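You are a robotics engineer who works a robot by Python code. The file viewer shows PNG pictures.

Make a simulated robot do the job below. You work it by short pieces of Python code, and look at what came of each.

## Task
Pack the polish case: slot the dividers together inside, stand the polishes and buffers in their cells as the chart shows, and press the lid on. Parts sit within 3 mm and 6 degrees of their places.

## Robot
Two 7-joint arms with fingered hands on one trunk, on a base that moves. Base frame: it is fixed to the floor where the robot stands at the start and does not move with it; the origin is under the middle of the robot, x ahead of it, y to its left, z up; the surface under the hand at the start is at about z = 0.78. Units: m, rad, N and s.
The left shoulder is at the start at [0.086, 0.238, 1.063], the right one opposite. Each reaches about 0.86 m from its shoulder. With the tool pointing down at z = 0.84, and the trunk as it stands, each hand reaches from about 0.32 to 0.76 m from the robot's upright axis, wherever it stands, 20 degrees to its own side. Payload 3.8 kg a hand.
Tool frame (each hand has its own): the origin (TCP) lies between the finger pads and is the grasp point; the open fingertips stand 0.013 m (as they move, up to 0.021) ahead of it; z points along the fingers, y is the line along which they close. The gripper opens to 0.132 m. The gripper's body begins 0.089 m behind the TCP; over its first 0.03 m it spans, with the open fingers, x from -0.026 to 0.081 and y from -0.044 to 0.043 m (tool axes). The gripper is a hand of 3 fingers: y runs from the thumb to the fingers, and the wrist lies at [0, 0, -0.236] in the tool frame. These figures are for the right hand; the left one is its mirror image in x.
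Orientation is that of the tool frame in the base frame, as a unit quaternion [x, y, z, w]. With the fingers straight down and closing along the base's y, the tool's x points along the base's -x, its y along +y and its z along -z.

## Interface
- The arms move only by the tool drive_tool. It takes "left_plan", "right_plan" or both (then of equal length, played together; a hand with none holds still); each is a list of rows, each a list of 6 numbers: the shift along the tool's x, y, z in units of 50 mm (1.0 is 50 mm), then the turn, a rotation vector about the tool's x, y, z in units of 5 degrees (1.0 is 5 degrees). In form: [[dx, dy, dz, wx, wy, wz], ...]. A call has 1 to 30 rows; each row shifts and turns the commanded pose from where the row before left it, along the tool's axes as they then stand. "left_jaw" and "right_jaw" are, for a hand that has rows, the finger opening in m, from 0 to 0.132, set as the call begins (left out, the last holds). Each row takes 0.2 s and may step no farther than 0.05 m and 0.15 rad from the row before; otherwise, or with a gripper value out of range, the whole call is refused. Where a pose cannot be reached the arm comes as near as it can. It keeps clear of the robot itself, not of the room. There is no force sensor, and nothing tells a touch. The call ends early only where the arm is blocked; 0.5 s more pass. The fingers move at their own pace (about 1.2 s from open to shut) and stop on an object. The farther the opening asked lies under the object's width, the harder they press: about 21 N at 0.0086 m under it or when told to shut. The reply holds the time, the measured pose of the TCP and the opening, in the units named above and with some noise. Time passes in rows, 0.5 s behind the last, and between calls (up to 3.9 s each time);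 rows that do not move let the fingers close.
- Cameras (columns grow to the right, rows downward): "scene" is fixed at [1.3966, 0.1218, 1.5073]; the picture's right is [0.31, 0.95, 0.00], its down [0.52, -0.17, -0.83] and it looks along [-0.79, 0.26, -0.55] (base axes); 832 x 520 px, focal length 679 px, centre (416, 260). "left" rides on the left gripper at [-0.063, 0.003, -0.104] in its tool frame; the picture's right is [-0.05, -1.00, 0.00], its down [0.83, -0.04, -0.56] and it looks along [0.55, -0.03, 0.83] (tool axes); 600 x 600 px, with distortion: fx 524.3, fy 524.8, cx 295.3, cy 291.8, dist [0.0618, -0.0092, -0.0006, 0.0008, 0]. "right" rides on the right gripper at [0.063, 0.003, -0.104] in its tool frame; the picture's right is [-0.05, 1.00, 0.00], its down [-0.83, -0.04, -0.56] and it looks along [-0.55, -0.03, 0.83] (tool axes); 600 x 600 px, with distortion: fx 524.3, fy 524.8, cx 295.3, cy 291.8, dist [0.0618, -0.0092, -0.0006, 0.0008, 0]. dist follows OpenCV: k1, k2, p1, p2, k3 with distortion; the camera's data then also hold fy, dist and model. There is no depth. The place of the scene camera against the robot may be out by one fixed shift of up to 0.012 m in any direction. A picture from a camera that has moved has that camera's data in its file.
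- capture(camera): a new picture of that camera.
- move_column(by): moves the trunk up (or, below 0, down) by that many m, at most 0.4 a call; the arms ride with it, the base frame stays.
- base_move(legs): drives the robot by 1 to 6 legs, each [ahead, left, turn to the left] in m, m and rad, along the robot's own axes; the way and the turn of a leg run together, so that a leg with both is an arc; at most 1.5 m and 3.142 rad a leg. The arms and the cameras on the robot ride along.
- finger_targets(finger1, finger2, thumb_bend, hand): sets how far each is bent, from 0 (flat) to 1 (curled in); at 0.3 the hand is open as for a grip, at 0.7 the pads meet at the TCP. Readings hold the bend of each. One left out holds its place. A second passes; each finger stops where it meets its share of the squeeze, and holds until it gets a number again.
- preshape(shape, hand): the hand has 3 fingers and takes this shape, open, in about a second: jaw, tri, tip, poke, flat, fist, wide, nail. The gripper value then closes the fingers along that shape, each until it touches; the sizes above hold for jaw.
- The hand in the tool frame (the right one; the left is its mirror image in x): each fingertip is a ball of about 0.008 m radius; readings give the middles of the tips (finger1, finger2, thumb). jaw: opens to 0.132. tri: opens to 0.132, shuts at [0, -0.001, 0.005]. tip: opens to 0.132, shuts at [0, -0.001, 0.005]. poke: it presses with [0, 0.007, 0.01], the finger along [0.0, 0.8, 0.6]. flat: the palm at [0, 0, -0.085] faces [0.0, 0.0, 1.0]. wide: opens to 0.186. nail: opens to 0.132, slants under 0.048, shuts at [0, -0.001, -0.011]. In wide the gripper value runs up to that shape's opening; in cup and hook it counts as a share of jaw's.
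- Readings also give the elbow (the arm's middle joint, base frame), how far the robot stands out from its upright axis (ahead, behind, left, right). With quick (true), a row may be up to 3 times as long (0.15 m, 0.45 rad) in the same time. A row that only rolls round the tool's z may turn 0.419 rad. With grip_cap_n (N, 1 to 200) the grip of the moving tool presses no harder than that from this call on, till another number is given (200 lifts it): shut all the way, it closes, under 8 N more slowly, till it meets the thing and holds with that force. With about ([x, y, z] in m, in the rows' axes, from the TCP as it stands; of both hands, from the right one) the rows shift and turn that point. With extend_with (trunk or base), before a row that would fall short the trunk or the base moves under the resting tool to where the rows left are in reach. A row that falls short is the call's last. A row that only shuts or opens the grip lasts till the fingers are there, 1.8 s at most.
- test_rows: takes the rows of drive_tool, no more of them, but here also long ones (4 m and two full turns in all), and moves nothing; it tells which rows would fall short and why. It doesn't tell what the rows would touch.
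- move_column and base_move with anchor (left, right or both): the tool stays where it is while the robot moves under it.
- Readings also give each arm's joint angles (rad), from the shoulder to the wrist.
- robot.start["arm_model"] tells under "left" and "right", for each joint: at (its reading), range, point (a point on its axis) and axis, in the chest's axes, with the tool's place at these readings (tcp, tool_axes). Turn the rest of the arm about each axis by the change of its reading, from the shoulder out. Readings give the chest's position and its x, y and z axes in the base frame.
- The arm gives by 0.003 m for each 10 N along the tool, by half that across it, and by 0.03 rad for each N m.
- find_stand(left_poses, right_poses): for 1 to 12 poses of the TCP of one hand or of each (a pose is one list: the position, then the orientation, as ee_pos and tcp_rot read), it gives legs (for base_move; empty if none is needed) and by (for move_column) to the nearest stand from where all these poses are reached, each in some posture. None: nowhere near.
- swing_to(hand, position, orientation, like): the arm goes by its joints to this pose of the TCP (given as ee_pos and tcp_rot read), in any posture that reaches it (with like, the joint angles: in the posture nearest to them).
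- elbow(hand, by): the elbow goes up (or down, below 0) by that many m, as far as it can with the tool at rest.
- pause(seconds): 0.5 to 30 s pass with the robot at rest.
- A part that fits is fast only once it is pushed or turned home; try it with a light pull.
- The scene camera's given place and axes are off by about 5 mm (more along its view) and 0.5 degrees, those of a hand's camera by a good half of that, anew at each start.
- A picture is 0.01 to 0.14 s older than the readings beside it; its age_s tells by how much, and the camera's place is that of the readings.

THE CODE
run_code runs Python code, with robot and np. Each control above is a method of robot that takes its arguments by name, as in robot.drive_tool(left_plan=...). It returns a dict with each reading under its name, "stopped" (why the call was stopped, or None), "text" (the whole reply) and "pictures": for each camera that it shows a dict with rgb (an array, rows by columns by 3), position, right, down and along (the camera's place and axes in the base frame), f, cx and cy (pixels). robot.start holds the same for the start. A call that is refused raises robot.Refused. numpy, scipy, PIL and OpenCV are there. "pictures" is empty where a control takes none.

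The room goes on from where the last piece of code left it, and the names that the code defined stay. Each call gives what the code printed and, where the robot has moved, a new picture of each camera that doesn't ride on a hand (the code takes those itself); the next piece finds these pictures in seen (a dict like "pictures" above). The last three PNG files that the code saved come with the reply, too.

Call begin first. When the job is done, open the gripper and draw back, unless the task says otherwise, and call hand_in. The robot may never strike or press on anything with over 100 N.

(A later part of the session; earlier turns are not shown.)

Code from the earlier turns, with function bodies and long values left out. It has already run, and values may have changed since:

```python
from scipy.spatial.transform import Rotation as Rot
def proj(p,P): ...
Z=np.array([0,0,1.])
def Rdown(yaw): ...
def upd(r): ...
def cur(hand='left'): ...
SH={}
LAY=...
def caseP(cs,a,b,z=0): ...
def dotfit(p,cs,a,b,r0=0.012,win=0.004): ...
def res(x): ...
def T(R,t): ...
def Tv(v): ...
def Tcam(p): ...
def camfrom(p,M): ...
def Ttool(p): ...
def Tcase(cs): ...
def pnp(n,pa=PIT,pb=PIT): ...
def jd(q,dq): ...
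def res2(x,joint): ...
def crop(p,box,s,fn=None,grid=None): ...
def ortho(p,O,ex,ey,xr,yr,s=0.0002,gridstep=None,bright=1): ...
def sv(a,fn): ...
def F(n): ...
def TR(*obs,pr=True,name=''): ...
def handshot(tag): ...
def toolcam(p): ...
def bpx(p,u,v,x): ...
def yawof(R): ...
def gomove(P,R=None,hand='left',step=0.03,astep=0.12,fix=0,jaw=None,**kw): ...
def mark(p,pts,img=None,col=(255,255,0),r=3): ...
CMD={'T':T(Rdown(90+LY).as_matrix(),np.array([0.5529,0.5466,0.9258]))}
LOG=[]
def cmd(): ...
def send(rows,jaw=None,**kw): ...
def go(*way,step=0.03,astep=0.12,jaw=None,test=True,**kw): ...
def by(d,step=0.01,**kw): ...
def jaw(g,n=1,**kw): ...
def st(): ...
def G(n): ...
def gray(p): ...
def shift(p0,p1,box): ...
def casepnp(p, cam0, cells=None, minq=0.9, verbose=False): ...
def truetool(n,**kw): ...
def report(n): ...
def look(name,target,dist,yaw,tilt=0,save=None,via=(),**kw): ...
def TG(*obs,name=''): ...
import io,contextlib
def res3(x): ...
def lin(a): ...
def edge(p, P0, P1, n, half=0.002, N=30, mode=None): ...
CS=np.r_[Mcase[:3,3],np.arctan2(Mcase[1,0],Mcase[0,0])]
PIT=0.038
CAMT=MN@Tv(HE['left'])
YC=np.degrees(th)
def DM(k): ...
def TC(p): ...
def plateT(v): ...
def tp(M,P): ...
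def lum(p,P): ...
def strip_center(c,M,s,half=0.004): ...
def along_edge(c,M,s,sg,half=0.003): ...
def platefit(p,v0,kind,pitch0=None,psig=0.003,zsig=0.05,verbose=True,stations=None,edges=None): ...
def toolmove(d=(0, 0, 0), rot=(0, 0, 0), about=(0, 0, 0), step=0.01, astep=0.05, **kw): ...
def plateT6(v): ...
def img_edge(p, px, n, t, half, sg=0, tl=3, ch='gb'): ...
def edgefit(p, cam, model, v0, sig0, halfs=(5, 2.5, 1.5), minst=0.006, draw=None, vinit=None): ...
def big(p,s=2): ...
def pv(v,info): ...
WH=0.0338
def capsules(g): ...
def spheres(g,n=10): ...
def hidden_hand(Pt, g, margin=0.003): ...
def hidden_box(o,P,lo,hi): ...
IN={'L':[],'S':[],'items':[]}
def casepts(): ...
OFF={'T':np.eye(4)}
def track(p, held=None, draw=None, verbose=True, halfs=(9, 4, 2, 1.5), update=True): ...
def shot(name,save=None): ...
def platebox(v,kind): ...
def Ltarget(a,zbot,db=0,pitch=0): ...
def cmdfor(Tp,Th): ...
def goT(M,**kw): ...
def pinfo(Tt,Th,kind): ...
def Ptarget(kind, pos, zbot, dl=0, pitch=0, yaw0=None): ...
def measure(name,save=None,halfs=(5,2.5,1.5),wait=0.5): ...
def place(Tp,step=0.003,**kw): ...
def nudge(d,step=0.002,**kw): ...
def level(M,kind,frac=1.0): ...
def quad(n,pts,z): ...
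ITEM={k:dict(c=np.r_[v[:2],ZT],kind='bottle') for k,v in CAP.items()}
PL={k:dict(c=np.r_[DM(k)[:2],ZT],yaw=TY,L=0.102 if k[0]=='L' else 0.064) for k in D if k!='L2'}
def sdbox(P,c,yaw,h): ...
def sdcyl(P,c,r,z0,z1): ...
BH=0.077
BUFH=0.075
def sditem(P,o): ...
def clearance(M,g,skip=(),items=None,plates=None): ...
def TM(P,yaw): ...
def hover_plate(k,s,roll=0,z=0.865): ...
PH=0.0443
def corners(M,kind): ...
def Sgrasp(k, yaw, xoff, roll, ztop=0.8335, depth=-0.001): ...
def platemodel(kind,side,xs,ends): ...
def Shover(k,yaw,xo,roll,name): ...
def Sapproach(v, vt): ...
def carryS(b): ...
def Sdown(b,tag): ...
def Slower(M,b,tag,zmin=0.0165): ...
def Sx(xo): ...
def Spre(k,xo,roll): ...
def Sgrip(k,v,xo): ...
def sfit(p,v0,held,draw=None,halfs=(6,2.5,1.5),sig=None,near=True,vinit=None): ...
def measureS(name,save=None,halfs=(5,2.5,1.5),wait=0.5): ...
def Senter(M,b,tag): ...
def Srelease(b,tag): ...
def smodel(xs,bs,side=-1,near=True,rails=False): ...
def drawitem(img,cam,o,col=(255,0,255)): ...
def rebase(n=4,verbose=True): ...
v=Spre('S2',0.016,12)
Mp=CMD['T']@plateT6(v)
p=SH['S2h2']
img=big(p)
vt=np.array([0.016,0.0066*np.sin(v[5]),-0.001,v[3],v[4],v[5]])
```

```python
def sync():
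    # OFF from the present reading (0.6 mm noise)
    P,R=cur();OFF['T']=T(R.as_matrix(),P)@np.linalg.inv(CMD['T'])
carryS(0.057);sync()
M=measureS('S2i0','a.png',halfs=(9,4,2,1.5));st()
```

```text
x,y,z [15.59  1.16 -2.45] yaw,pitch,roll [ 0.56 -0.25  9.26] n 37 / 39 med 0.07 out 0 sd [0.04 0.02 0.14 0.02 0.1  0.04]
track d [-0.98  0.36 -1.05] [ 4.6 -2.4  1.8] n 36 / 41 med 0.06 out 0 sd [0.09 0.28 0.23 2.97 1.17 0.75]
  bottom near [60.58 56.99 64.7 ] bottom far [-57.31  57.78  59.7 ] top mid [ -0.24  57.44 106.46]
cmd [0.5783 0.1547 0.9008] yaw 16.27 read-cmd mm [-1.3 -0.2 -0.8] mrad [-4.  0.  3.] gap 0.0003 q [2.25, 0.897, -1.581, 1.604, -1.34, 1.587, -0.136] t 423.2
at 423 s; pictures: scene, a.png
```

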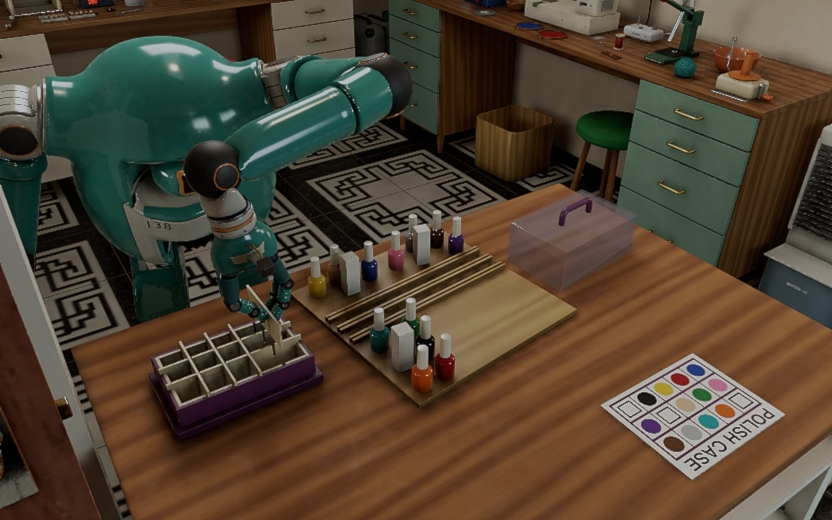

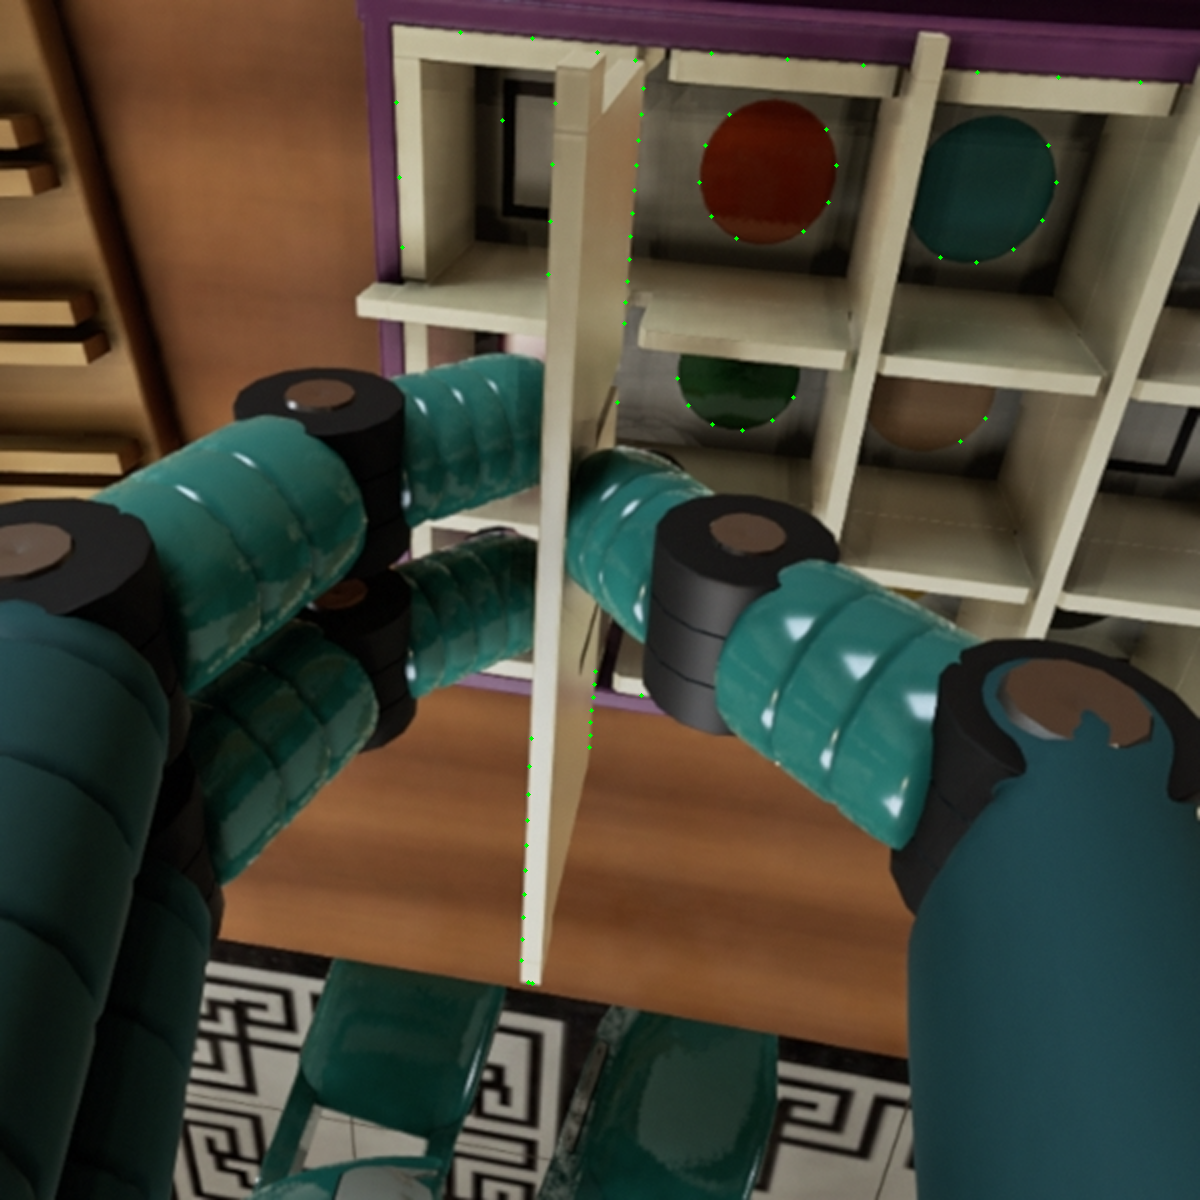

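```python
M=Sdown(0.057,'S2')
M=Senter(M,0.057,'S2')
n_,f_=corners(M,'S')
if n_[2]<WH-0.0005: M,ok=Slower(M,0.057,'S2',zmin=0.018)
```

```text
x,y,z [15.62  1.09 -2.48] yaw,pitch,roll [ 0.54 -0.28  9.12] n 37 / 39 med 0.06 out 0 sd [0.03 0.02 0.14 0.02 0.09 0.04]
track d [-0.75 -0.03 -0.32] [-4.8 -1.1 -2.2] n 41 / 44 med 0.07 out 0 sd [0.06 0.18 0.15 2.15 1.01 0.71]
  bottom near [61.25 57.25 50.8 ] bottom far [-56.67  56.99  46.46] top mid [ 0.66 56.8  92.9 ]
x,y,z [15.62  1.09 -2.5 ] yaw,pitch,roll [ 0.55 -0.3   9.08] n 38 / 39 med 0.08 out 0 sd [0.03 0.02 0.14 0.02 0.09 0.04]
track d [-0.04  0.78 -0.11] [0.9 0.1 0. ] n 35 / 37 med 0.09 out 0 sd [0.06 0.17 0.15 2.31 1.07 0.8 ]
  bottom near [60.47 57.89 40.91] bottom far [-57.45  57.64  36.54] top mid [-0.13 57.45 82.99]
x,y,z [15.63  1.09 -2.5 ] yaw,pitch,roll [ 0.56 -0.31  9.02] n 37 / 39 med 0.07 out 0 sd [0.03 0.02 0.14 0.02 0.09 0.04]
track d [-0.27 -0.35 -0.05] [-1.  -0.3 -0. ] n 36 / 38 med 0.09 out 0 sd [0.05 0.14 0.12 1.94 1.02 0.77]
  bottom near [60.22 57.18 35.7 ] bottom far [-57.69  56.98  31.28] top mid [-0.4  56.68 77.76]
x,y,z [15.59  1.09 -2.47] yaw,pitch,roll [ 0.58 -0.27  8.97] n 37 / 39 med 0.07 out 0 sd [0.04 0.02 0.14 0.02 0.1  0.04]
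track d [ 0.17 -0.13 -0.08] [ 0.7 -0.2 -0.2] n 36 / 38 med 0.09 out 0 sd [0.05 0.14 0.12 1.94 1.02 0.76]
  bottom near [58.86 56.97 35.68] bottom far [-59.06  56.77  31.32] top mid [-1.73 56.46 77.77]
x,y,z [15.67  1.09 -2.48] yaw,pitch,roll [ 0.66 -0.5   8.71] n 36 / 39 med 0.10 out 0 sd [0.05 0.02 0.19 0.02 0.14 0.04]
track d [-0.28 -0.3   0.11] [ 4.1 -1.9  0.8] n 34 / 36 med 0.08 out 0 sd [0.04 0.15 0.13 2.19 0.96 0.76]
  bottom near [59.4  56.6  31.92] bottom far [-58.6   56.73  30.82] top mid [-0.01 56.24 75.66]
x,y,z [16.22  1.01 -2.54] yaw,pitch,roll [ 0.51 -0.75  8.5 ] n 34 / 39 med 0.15 out 5 sd [0.05 0.02 0.19 0.02 0.14 0.05]
track d [ 1.14  0.03 -1.54] [-3.1  3.5  1.5] n 35 / 37 med 0.08 out 0 sd [0.04 0.12 0.11 1.87 0.95 0.75]
  bottom near [57.46 57.   29.6 ] bottom far [-60.54  57.02  28.39] top mid [-2.   56.29 73.29]
x,y,z [15.71  0.98 -2.56] yaw,pitch,roll [ 0.91 -0.9   8.26] n 36 / 39 med 0.06 out 0 sd [0.05 0.02 0.19 0.02 0.14 0.04]
track d [-0.87 -0.3   1.24] [-0.8  2.4 -0. ] n 36 / 37 med 0.10 out 0 sd [0.04 0.11 0.1  1.83 0.9  0.74]
  bottom near [59.3  56.81 24.33] bottom far [-58.69  57.65  23.24] top mid [-0.11 56.29 68.07]
x,y,z [15.71  0.95 -2.58] yaw,pitch,roll [ 0.84 -0.99  8.13] n 36 / 39 med 0.06 out 1 sd [0.05 0.02 0.19 0.02 0.14 0.04]
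track d [-0.19  0.01 -0.04] [-0.1  0.1 -0.1] n 37 / 37 med 0.09 out 0 sd [0.03 0.1  0.1  1.72 0.85 0.72]
  bottom near [59.33 56.9  20.5 ] bottom far [-58.66  57.62  19.2 ] top mid [-0.16 56.21 64.13]
x,y,z [15.7   0.92 -2.66] yaw,pitch,roll [ 0.67 -1.04  8.44] n 35 / 39 med 0.09 out 2 sd [0.05 0.02 0.19 0.02 0.14 0.04]
track d [0.56 0.5  0.22] [-0.5 -0.6 -0.5] n 36 / 37 med 0.09 out 0 sd [0.03 0.09 0.1  1.79 0.86 0.71]
  bottom near [58.62 57.29 18.69] bottom far [-59.37  57.64  17.17] top mid [-0.95 56.63 62.22]
at 435 s; pictures: scene, a.png
```

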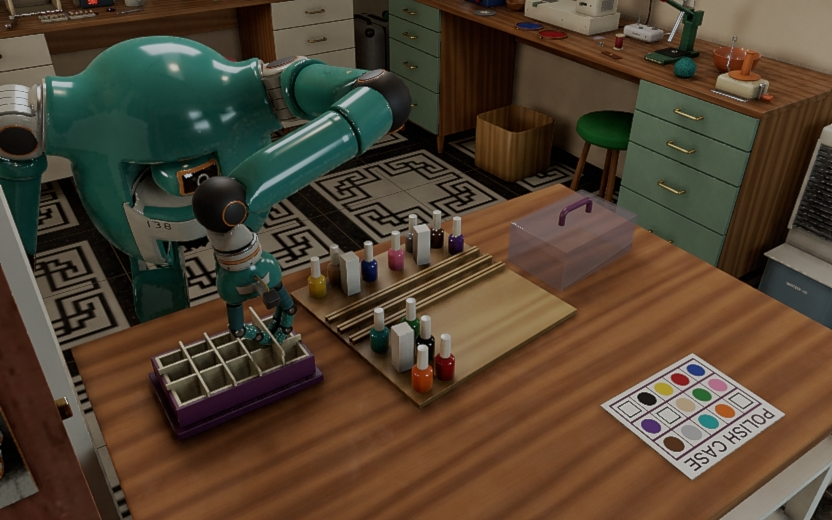

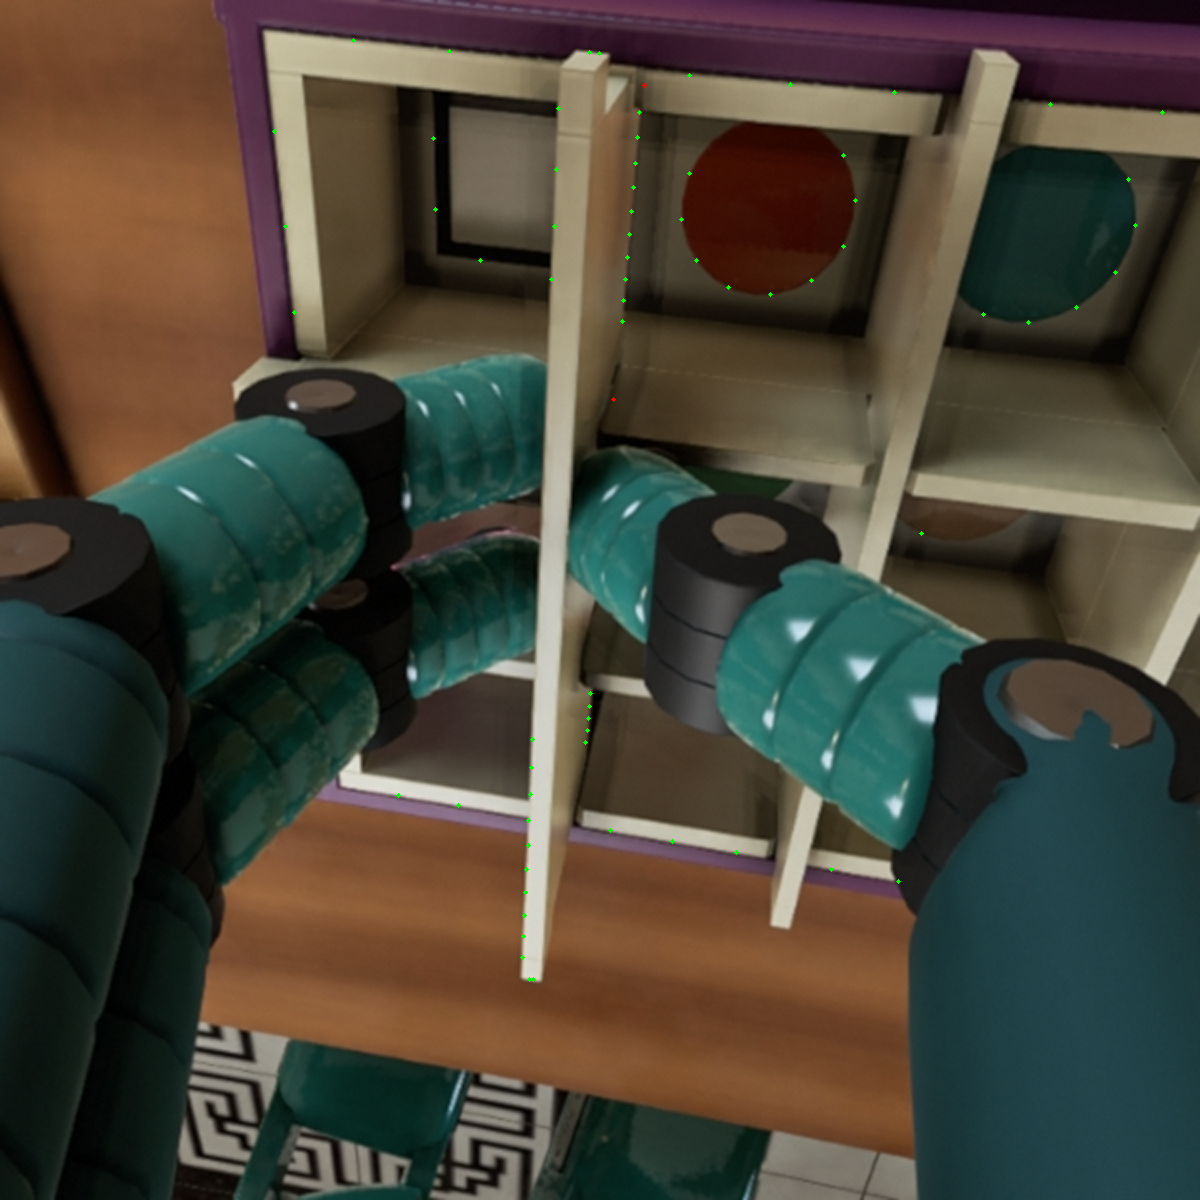

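```python
Srelease(0.057,'S2')
def look(name,target,dist,yaw,tilt=0,save=None,via=(),**kw):
    R=Rdown(yaw)*Rot.from_euler('y',tilt,degrees=True)
    ax=np.array([0.55,-0.03,0.83]);ax/=np.linalg.norm(ax)
    P=np.array(target)-R.apply(np.array([-0.063,0.003,-0.104])+ax*dist)
    assert P[2]>kw.pop('zmin',0.895),P
    go(*via,(P,R),**kw);upd(robot.pause(seconds=0.6));sync()
    return shot(name,save)
GV={}
for n,(y,t) in dict(g1=(YC+10,5),g2=(YC+90,5),g3=(YC+50,-25)).items():
    p=look(n,CS[:3]+[0,0,0.03],0.27,y,t,jaw=0.132);img=big(p)
    Tt=track(p,draw=img,halfs=(7,3,1.5));GV[n]=camfrom(p,Tt@CAMT)
    if n=='g1': sv(img,'a.png')
    if n=='g3': sv(img,'b.png')
def gridfit(views):
    for kind,pos in [('L',a) for a in IN['L']]+[('S',b) for b in IN['S']]:
        L=0.102 if kind=='L' else 0.064
        ex=np.array([0,1.,0]) if kind=='L' else np.array([1.,0,0]);ey=np.array([1.,0,0]) if kind=='L' else np.array([0,1.,0])
        out=[]
        for sg in (1,-1):
            A_=[];B2=[]
            for cam in views:
                P0=ex*sg*L+ey*pos+Z*PH
                feats=[]
                if (cam['position']-P0)@ex*sg<0: feats.append((P0,ey,ex*sg,1))
                side=-np.sign((cam['position']-P0)@ey)
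                feats.append((P0-ex*sg*0.002+ey*side*0.0015,ex,ey*side,1))
                for P,t,n,tl in feats:
                    a,b,c=proj(cam,[P,P+0.0005*t,P+0.0005*n]);tt=(b-a)/np.linalg.norm(b-a);nn=np.array([tt[1],-tt[0]]);nn*=np.sign(nn@(c-a))
                    o=img_edge(cam,a,nn,tt,3,-1,tl)
                    if o and o[1]>0.01:
                        J=(proj(cam,[P+0.001*ex,P+0.001*ey,P+0.001*Z])-a)@nn;A_.append(J);B2.append(o[0])
            A_=np.vstack(A_+[np.diag([0.3,0.3,0.05])]);x=np.linalg.lstsq(A_,np.r_[B2,0,0,0],rcond=None)[0];out.append((np.round(x,1),len(B2)))
        print(kind,pos,'end offsets (along, across, up) mm',out)
gridfit(list(GV.values()))
```

```text
track d [0.03 0.11 0.01] [0.5 0.1 0.2] n 36 / 37 med 0.08 out 0 sd [0.03 0.09 0.1  1.74 0.84 0.71]
track d [-0.42 -0.48 -0.14] [ 0.2 -0.1  1.4] n 55 / 60 med 0.06 out 0 sd [0.1  0.27 0.16 1.39 0.95 0.77]
track d [-0.48 -0.71  0.34] [2.  1.3 0.1] n 53 / 61 med 0.05 out 0 sd [0.08 0.24 0.14 1.71 0.74 0.46]
track d [-0.49 -0.36  0.03] [-0.9  0.8  0.8] n 130 / 158 med 0.08 out 1 sd [0.19 0.22 0.18 1.08 1.36 0.63]
L 0.019 end offsets (along, across, up) mm [(array([-0.4,  0.1, -0.7]), 5), (array([-0.3,  0.2, -0.5]), 6)]
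L -0.019 end offsets (along, across, up) mm [(array([ 0.1,  0.3, -0.4]), 5), (array([ 0.2,  0.5, -0.6]), 6)]
S -0.057 end offsets (along, across, up) mm [(array([ 0. , -0.4, -0.7]), 5), (array([ 0.1, -0.2, -0.4]), 6)]
S -0.019 end offsets (along, across, up) mm [(array([-0.1, -0. , -0.8]), 5), (array([-0.1, -0.2, -0.5]), 6)]
S 0.019 end offsets (along, across, up) mm [(array([ 0. , -0.3, -0.8]), 5), (array([ 0. , -0.2, -0.5]), 6)]
S 0.057 end offsets (along, across, up) mm [(array([ 0.1, -0.2, -0.8]), 5), (array([ 0.1,  0.2, -0.4]), 6)]
at 445 s; pictures: scene, c.png, a.png, b.png
```

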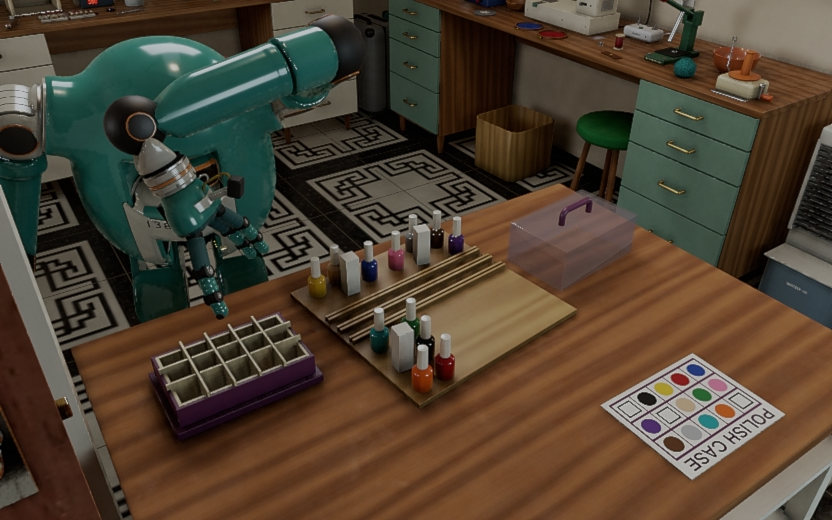

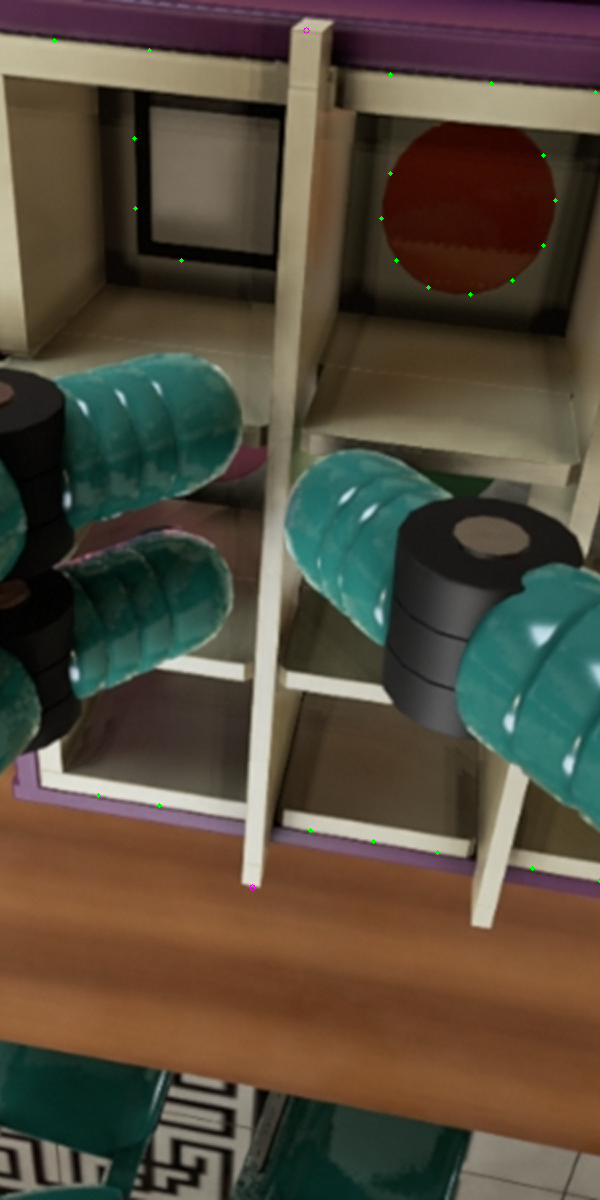

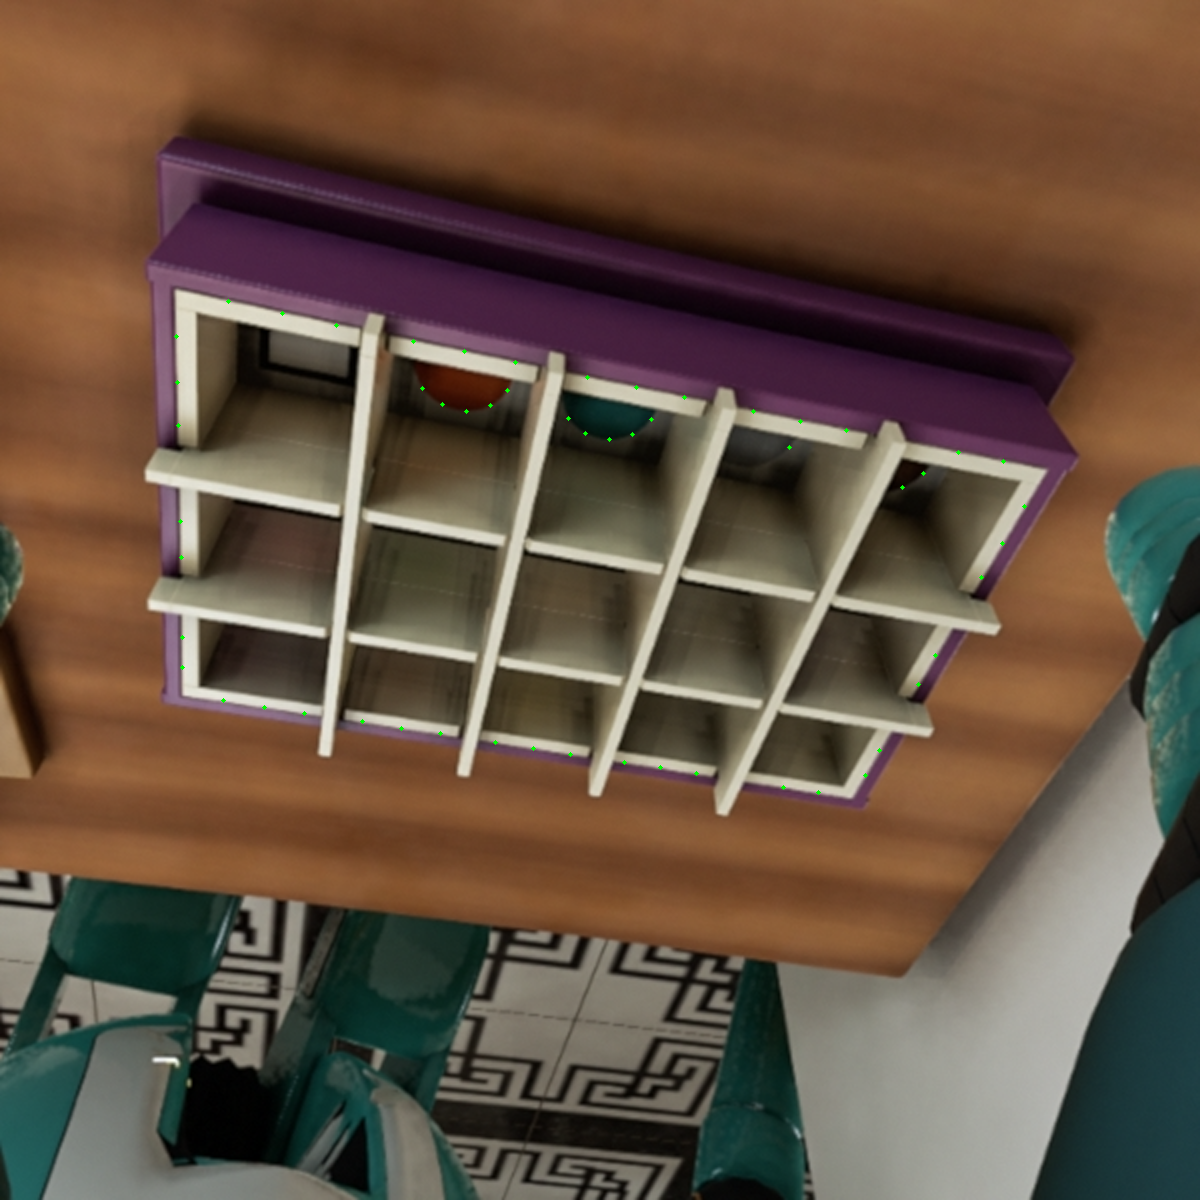

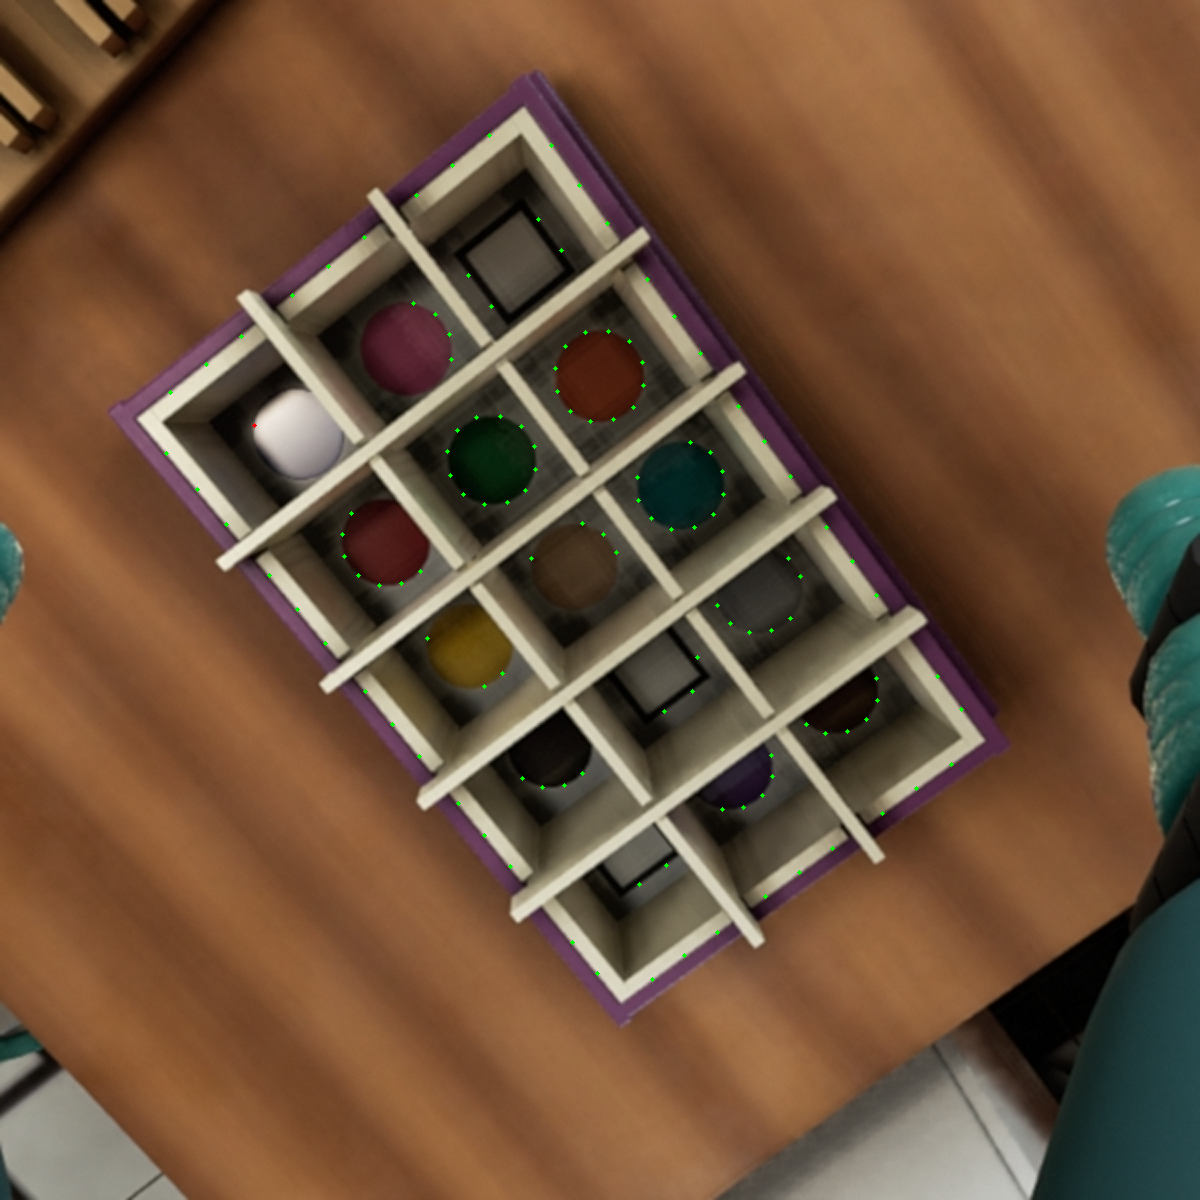

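```python
DH=0.0437
def caseM(a,b,z,yaw): return np.linalg.inv(OFF['T'])@Tcase(CS)@TM([a,b,z],yaw)
goT(caseM(0,-0.057-0.009,DH+0.05,0),jaw=0.003);upd(robot.pause(seconds=0.6));sync()
p=shot('pr');track(p,halfs=(7,3,1.5))
for b in (-0.057,-0.019,0.019,0.057):
    goT(caseM(0,b-0.0095,DH+0.013+0.012,0),step=0.015)
    goT(caseM(0,b-0.0095,DH+0.013-0.0025,0),step=0.004,test=False);st()
    by([0,0,0.016])
by([0,0,0.05],step=0.025)
CELL={nm:ij for ij,nm in LAY.items() if nm!='buf'}
def cellpos(ij): return caseP(CS,(ij[0]-1)*PIT,(2-ij[1])*PIT)-[0,0,0.00025]
def toolfor(o,yaw,depth):
    if o['kind']=='bottle': off=np.array([0,0.0035,0.0045-depth]);h=BH
    else: off=np.array([0,0,0.0045-depth]);h=BUFH
    return TM(o['c']+[0,0,h],yaw)@T(np.eye(3),-off)
def bestyaw(o,others,g,depth,yaws):
    out=[]
    for y in yaws:
        c_=clearance(toolfor(o,y,depth),g,items=others,plates={})
        out.append((float(c_[0][0]) if c_ else 99.,float(y),c_[0][1] if c_ else ''))
    return out
FULL={('buf%d%d'%ij if nm=='buf' else nm):dict(c=cellpos(ij),kind='buf' if nm=='buf' else 'bottle',yaw=YC) for ij,nm in LAY.items()}
for k,o in ITEM.items():
    oth={a:b for a,b in ITEM.items() if a!=k}
    ys=np.arange(-60,191,10) if o['kind']=='bottle' else [y for y in o['yaw']+np.arange(-90,271,90) if -80<y<196]
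    r_=bestyaw(o,oth,0.016 if o['kind']=='bottle' else 0.034,0.007,ys);print('pick',k,sorted(r_)[::-1][:4])
for k,o in FULL.items():
    oth={a:b for a,b in FULL.items() if a!=k}
    ys=YC+np.arange(-85,176,5) if o['kind']=='bottle' else YC+np.array([-90,0,90,180])
    r_=bestyaw(o,oth,0.014 if o['kind']=='bottle' else 0.031,0.007,ys);print('place',k,[(a,round(b),c) for a,b,c in sorted(r_)[::-1][:4]])
```

```text
track d [-0.42 -0.24  0.34] [0.9 0.7 0.4] n 44 / 48 med 0.10 out 0 sd [0.18 0.14 0.12 1.61 2.04 0.77]
cmd [0.5955 0.0315 0.8497] yaw 15.56 read-cmd mm [ 0.6 -0.   3.3] mrad [-4. -2. -3.] gap 0.0024 q [2.173, 0.616, -1.545, 1.353, -1.354, 1.421, -0.126] t 450.8
OFF [ 0.0009 -0.0009  0.0063] [-0.0014 -0.004  -0.0028] bout the tool's z of: [2.793, -3.142]
trunk travel left (down, up): [-0.367, 0.115]
robot x, y, heading: [0.0487, 0.0437, 0.003]
stands out: [0.624, 0.28, 0.357, 0.529]
chest position: [0.0906, 0.0423, 1.0662]
chest axes: [[0.8866, 0.0023, -0.4625], [-0.0026, 1.0, -0.0001], [0.4625, 0.0013, 0.8866]]
cmd [0.5853 0.0681 0.8498] yaw 15.56 read-cmd mm [ 0.9 -0.9  6.3] mrad [-1. -4. -3.] gap 0.003 q [2.171, 0.738, -1.559, 1.497, -1.356, 1.401, -0.106] t 453.4
OFF [0.0007 0.0017 0.0048] [-0.0016 -0.0021 -0.0028] bout the tool's z of: [2.793, -3.142]
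trunk travel left (down, up): [-0.367, 0.115]
robot x, y, heading: [0.0487, 0.0437, 0.003]
stands out: [0.614, 0.28, 0.394, 0.529]
chest position: [0.0908, 0.0424, 1.0662]
chest axes: [[0.8865, 0.0023, -0.4627], [-0.0026, 1.0, -0.0001], [0.4627, 0.0013, 0.8865]]
cmd [0.5751 0.1047 0.85  ] yaw 15.56 read-cmd mm [0.7 1.7 4.8] mrad [-2. -2. -3.] gap 0.0034 q [2.15, 0.855, -1.553, 1.618, -1.372, 1.398, -0.103] t 456.5
cmd [0.5649 0.1414 0.8501] yaw 15.56 read-cmd mm [ 1.  -1.   1.7] mrad [-3. -4. -3.] gap 0.0022 q [2.142, 0.963, -1.567, 1.719, -1.379, 1.379, -0.115] t 459.5
pick yellow [(23.3, 120.0, 'beige'), (22.7, 130.0, 'buf1'), (20.6, 110.0, 'beige'), (18.6, 140.0, 'buf1')]
pick beige [(9.6, 170.0, 'buf1'), (9.4, 20.0, 'buf1'), (8.8, 60.0, 'buf1'), (8.6, 180.0, 'yellow')]
pick blue [(23.9, -40.0, 'buf1'), (22.6, 100.0, 'buf1'), (21.5, -50.0, 'buf1'), (20.3, 90.0, 'buf1')]
pick pink [(23.8, 110.0, 'buf2'), (21.5, 120.0, 'buf2'), (21.2, 100.0, 'buf2'), (18.5, 90.0, 'buf2')]
pick grey [(12.9, 150.0, 'buf2'), (10.3, 160.0, 'brown'), (10.3, 0.0, 'brown'), (8.8, 140.0, 'buf2')]
pick brown [(19.0, 80.0, 'purple'), (17.4, 70.0, 'buf2'), (14.5, 90.0, 'purple'), (14.1, 60.0, 'buf2')]
pick purple [(24.4, 20.0, 'buf2'), (23.4, 10.0, 'buf2'), (23.2, 30.0, 'brown'), (20.3, 40.0, 'brown')]
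pick teal [(19.4, 160.0, 'green'), (17.3, 60.0, 'buf3'), (15.8, 150.0, 'buf3'), (15.6, 170.0, 'green')]
pick green [(19.0, 40.0, 'teal'), (17.9, 140.0, 'teal'), (17.6, 50.0, 'buf3'), (16.8, -20.0, 'black')]
pick black [(9.5, -40.0, 'buf3'), (9.0, 90.0, 'green'), (8.9, 100.0, 'red'), (8.9, 60.0, 'buf3')]
pick red [(14.8, -50.0, 'black'), (14.4, -40.0, 'buf3'), (14.2, -30.0, 'buf3'), (11.9, 60.0, 'black')]
pick orange [(10.6, -50.0, 'red'), (10.4, 160.0, 'red'), (10.2, 150.0, 'buf3'), (9.5, 100.0, 'buf3')]
pick buf1 [(5.2, 194.0, 'yellow'), (-1.2, 14.0, 'blue'), (-1.4, -76.0, 'beige'), (-7.4, 104.0, 'beige')]
pick buf2 [(5.1, 3.0, 'pink'), (4.1, 183.0, 'pink'), (0.1, 93.0, 'grey')]
pick buf3 [(1.1, 93.0, 'teal'), (-0.1, 183.0, 'black'), (-4.9, 3.0, 'black')]
place blue [(10.5, 61, 'green'), (9.3, 66, 'pink'), (9.3, 56, 'red'), (7.2, 71, 'pink')]
place red [(5.2, 136, 'green'), (5.2, 76, 'green'), (3.7, 141, 'yellow'), (3.7, 71, 'blue')]
place yellow [(5.2, 136, 'beige'), (5.2, 76, 'beige'), (3.7, 141, 'black'), (3.7, 71, 'red')]
place black [(0.7, 61, 'yellow'), (-0.4, 66, 'buf13'), (-0.4, 56, 'buf04'), (-1.8, 71, 'buf13')]
place buf04 [(-2.4, 16, 'black'), (-2.4, -74, 'purple'), (-6.1, 196, 'black'), (-6.1, 106, 'purple')]
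place pink [(5.2, 46, 'green'), (3.7, 51, 'blue'), (3.2, 41, 'green'), (2.2, 191, 'green')]
place green [(0.7, 151, 'beige'), (0.7, 61, 'pink'), (0.7, -29, 'orange'), (-0.4, 181, 'beige')]
place beige [(0.7, 61, 'green'), (0.7, -29, 'green'), (-0.4, 121, 'yellow'), (-0.4, 91, 'yellow')]
place buf13 [(-6.1, 196, 'beige'), (-6.1, 106, 'grey'), (-6.1, 16, 'purple'), (-6.1, -74, 'black')]
place purple [(-2.2, 106, 'buf04'), (-2.2, 16, 'buf13'), (-2.8, 166, 'buf13'), (-2.8, -44, 'buf04')]
place buf20 [(-2.4, 196, 'orange'), (-2.4, 106, 'pink'), (-6.1, 16, 'orange'), (-6.1, -74, 'pink')]
place orange [(3.9, 106, 'green'), (2.2, 111, 'green'), (2.2, 101, 'green'), (0.8, 116, 'green')]
place teal [(5.2, -44, 'beige'), (3.9, 106, 'beige'), (3.7, -39, 'orange'), (3.2, -49, 'beige')]
place grey [(0.7, -29, 'teal'), (-0.4, 181, 'brown'), (-0.4, 31, 'teal'), (-0.4, 1, 'teal')]
place brown [(5.2, 166, 'grey'), (5.2, -44, 'purple'), (3.9, 106, 'purple'), (3.9, 16, 'grey')]
at 461 s; pictures: scene
```

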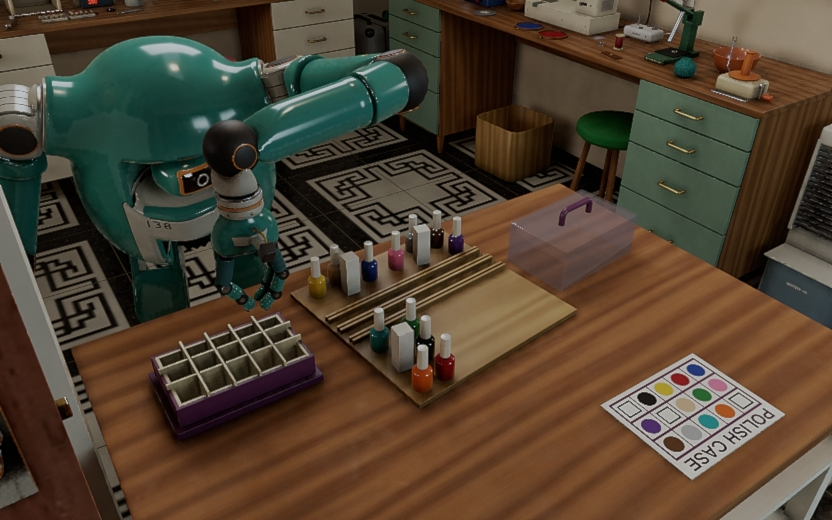

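```python
GV={}
for n,(y,t) in dict(g4=(YC+10,5),g5=(YC+50,-25),g6=(YC+90,5)).items():
    p=look(n,CS[:3]+[0,0,0.03],0.27,y,t,jaw=0.132)
    Tt=track(p,halfs=(7,3,1.5));GV[n]=camfrom(p,Tt@CAMT)
gridfit(list(GV.values()))
def table(o,others,g,depth,yaws):
    return np.array([[dict((b,a) for a,b in clearance(toolfor(o,y,depth),g,items=others,plates={}))[k] for k in others] for y in yaws]),list(others)
PK={};PC={}
for k,o in ITEM.items():
    ys=np.arange(-50,181,10) if o['kind']=='bottle' else np.array([y for y in o['yaw']+np.arange(-90,271,90) if -60<y<186])
    PK[k]=(ys,)+table(o,{a:b for a,b in ITEM.items() if a!=k},0.017 if o['kind']=='bottle' else 0.034,0.007,ys)
for k,o in FULL.items():
    ys=YC+np.arange(-75,166,5) if o['kind']=='bottle' else YC+np.array([0,90])
    PC[k]=(ys,)+table(o,{a:b for a,b in FULL.items() if a!=k},0.015 if o['kind']=='bottle' else 0.031,0.007,ys)
def bestof(tb,present,pref=None):
    ys,Tb,nm=tb;m=[i for i,n in enumerate(nm) if n in present]
    c_=np.minimum(Tb[:,m].min(1),14) if m else np.full(len(ys),14.)
    sc=c_-(0.01*abs(ys-pref) if pref is not None else 0)
    i=sc.argmax();return float(c_[i]),float(ys[i])
beam=[((99,0),frozenset(),frozenset(),[])]
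for step in range(15):
    nb={}
    for (mn,sm),pk,pc,seq in beam:
        for k in ITEM:
            if k in pk: continue
            a,ya=bestof(PK[k],set(ITEM)-pk,100)
            for c_ in ([k] if ITEM[k]['kind']=='bottle' else [x for x in FULL if x.startswith('buf') and x not in pc]):
                b,yb=bestof(PC[c_],pc,ya)
                # look ahead: what is left must stay placeable
                sc=(min(mn,a,b),sm-np.exp(-a/3)-np.exp(-b/3));key=(pk|{k},pc|{c_})
                if key not in nb or sc[1]>nb[key][0][1]: nb[key]=(sc,key[0],key[1],seq+[(k,c_,round(ya),a,round(yb-YC),b)])
    def h(e): return e[0][1]-sum(np.exp(-bestof(PC[c_],e[2])[0]/3) for c_ in FULL if c_ not in e[2])
    beam=sorted(nb.values(),key=lambda e:-e[0][1])[:1500]
    beam=sorted(beam,key=lambda e:-h(e))[:250]
print(beam[0][0])
for s_ in beam[0][3]: print(s_)
PLAN=beam[0][3]
```

```text
track d [-0.64  0.01  0.14] [-2.5 -1.1  0.8] n 53 / 60 med 0.06 out 0 sd [0.1  0.27 0.16 1.41 0.96 0.78]
track d [-0.34 -0.09 -0.47] [ 0.  -1.9  0.4] n 131 / 160 med 0.08 out 1 sd [0.19 0.22 0.18 1.08 1.37 0.63]
track d [-1.1  -1.2  -0.18] [ 1.1 -0.7  1.4] n 54 / 61 med 0.06 out 0 sd [0.08 0.25 0.14 1.72 0.75 0.46]
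L 0.019 end offsets (along, across, up) mm [(array([ 0.2,  0.2, -0.7]), 5), (array([ 0.1,  0.2, -0.6]), 6)]
L -0.019 end offsets (along, across, up) mm [(array([ 0. ,  0.3, -0.4]), 5), (array([ 0.1,  0.5, -0.5]), 6)]
S -0.057 end offsets (along, across, up) mm [(array([ 0. , -0.3, -0.6]), 5), (array([ 0.1, -0.3, -0.5]), 6)]
S -0.019 end offsets (along, across, up) mm [(array([-0.1, -0.2, -0.7]), 5), (array([-0.1,  0. , -0.4]), 6)]
S 0.019 end offsets (along, across, up) mm [(array([ 0. , -0.2, -0.8]), 5), (array([ 0. , -0.2, -0.6]), 6)]
S 0.057 end offsets (along, across, up) mm [(array([ 0.1,  0.1, -0.8]), 5), (array([ 0.1,  0.3, -0.6]), 6)]
(0.6, np.float64(-1.899265255085583))
('blue', 'blue', 100, 14.0, 85, 14.0)
('brown', 'brown', 90, 14.0, 75, 14.0)
('grey', 'grey', 160, 14.0, 85, 14.0)
('red', 'red', -40, 14.0, 95, 14.0)
('teal', 'teal', 60, 14.0, 55, 14.0)
('orange', 'orange', 30, 14.0, 55, 14.0)
('green', 'green', 70, 14.0, 0, 13.6)
('buf1', 'buf20', 14, 14.0, 90, 10.7)
('pink', 'pink', 100, 14.0, 30, 5.0)
('buf2', 'buf13', 93, 14.0, 0, 10.7)
('beige', 'beige', 100, 14.0, 60, 5.0)
('yellow', 'yellow', 100, 14.0, 135, 10.2)
('purple', 'purple', 100, 14.0, 120, 5.0)
('buf3', 'buf04', 93, 14.0, 0, 4.6)
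('black', 'black', 100, 14.0, 45, 0.6)
at 468 s; pictures: scene
```

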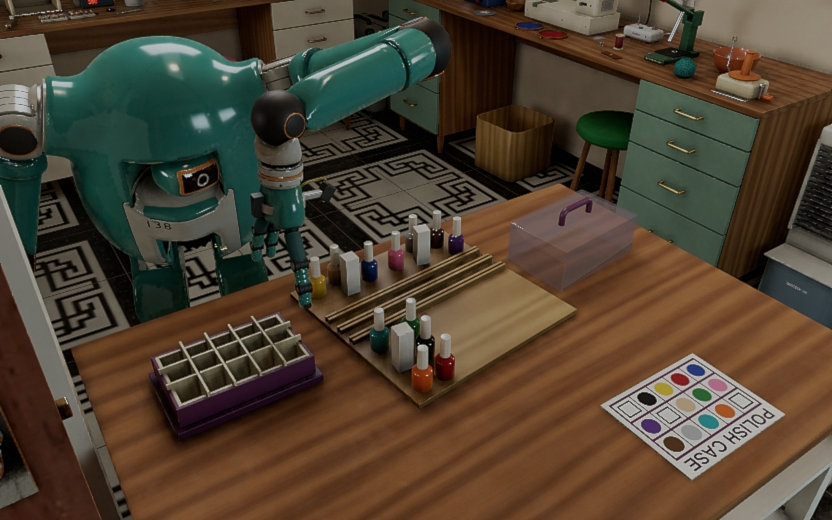

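```python
import itertools
cells=list(FULL);tray=list(ITEM)
def masktab(tb,order):
    ys,Tb,nm=tb;relv=[i for i in range(len(nm)) if Tb[:,i].min()<14]
    bits=[order.index(nm[i]) for i in relv];S=np.arange(1<<15);key=np.zeros(1<<15,int)
    for j,b in enumerate(bits): key|=((S>>b)&1)<<j
    val=np.array([np.minimum(Tb[:,[relv[j] for j in range(len(relv)) if m>>j&1]].min(1),14).max() if m else 14 for m in range(1<<len(relv))])
    return val[key]
PCT=[masktab(PC[c_],cells) for c_ in cells]
best=None
S=np.arange(1<<15);pop=np.array([bin(s).count('1') for s in S])
for perm in itertools.permutations(['buf1','buf2','buf3']):
    it=iter(perm);src=[next(it) if c_.startswith('buf') else c_ for c_ in cells]
    PKT=[masktab(PK[k],src) for k in src]
    cost=np.full(1<<15,1e9);cost[0]=0;prev=np.zeros(1<<15,int)
    for n in range(15):
        Sn=S[pop==n]
        for i in range(15):
            s=Sn[(Sn>>i)&1==0];c_=cost[s]+np.exp(-PCT[i][s]/2.5)+np.exp(-(PKT[i][32767^s]-2)/2.5);t=s|(1<<i)
            m=c_<cost[t];cost[t[m]]=c_[m];prev[t[m]]=i
    if best is None or cost[-1]<best[0]:
        s=32767;seq=[]
        while s: i=prev[s];s^=1<<i;seq.append((src[i],cells[i]))
        best=(cost[-1],seq[::-1])
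print(best[0]);pk=set();pc=set();PLAN=[]
for k,c_ in best[1]:
    a,ya=bestof(PK[k],set(ITEM)-pk,100);b,yb=bestof(PC[c_],pc,ya);PLAN.append((k,c_,ya,yb));print(k,c_,round(ya),a,round(yb-YC),b);pk.add(k);pc.add(c_)
```

```text
1.5110667576901564
brown brown 90 14.0 75 14.0
green green 70 14.0 55 14.0
red red -40 14.0 5 14.0
orange orange 30 14.0 -5 14.0
blue blue 100 14.0 85 14.0
buf1 buf20 14 14.0 90 10.7
pink pink 100 14.0 30 5.0
purple purple 100 14.0 35 14.0
beige beige 100 14.0 95 14.0
buf2 buf13 183 14.0 90 14.0
grey grey 100 14.0 -30 5.0
teal teal 60 14.0 -60 5.0
buf3 buf04 93 14.0 0 4.6
black black 100 14.0 45 1.1
yellow yellow 100 14.0 60 5.0
at 468 s; pictures: none, as the robot has not moved
```

```python
ZS=0.975
def safe_go(M,jawv=None,zs=ZS,step=0.035):
    P0,R0=cmd();R=Rot.from_matrix(M[:3,:3]);way=[]
    zt=max(zs,M[2,3])
    if P0[2]<zt-0.002: way.append((np.r_[P0[:2],zt],R0))
    way.append((np.r_[M[:2,3],zt],R))
    if M[2,3]<zt-1e-4: way.append((M[:3,3],R))
    return go(*way,jaw=jawv,step=step)
Mh=T(np.eye(3),[0,0,0.035])@toolfor(ITEM['brown'],90,0.007)
safe_go(Mh,0.07,zs=0.94);rebase(4);goT(Mh);upd(robot.pause(seconds=0.5));st()
p=shot('br_h');img=big(p)
for k in ('brown','purple','grey','buf2'): drawitem(img,G('br_h'),ITEM[k])
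sv(img,'a.png')
```

```text
rebase [ 0.2 -1.6 -0. ] [0.5 0.6 0.5] [-7.1 -4.2  2.8]
cmd [0.3136 0.5101 0.8985] yaw 90.00 read-cmd mm [ 0.2  1.9 -0.1] mrad [4. 1. 4.] gap 0.069 q [2.253, 2.471, -1.712, 2.332, -1.382, 1.607, 0.323] t 474.8
at 475 s; pictures: scene, a.png
```

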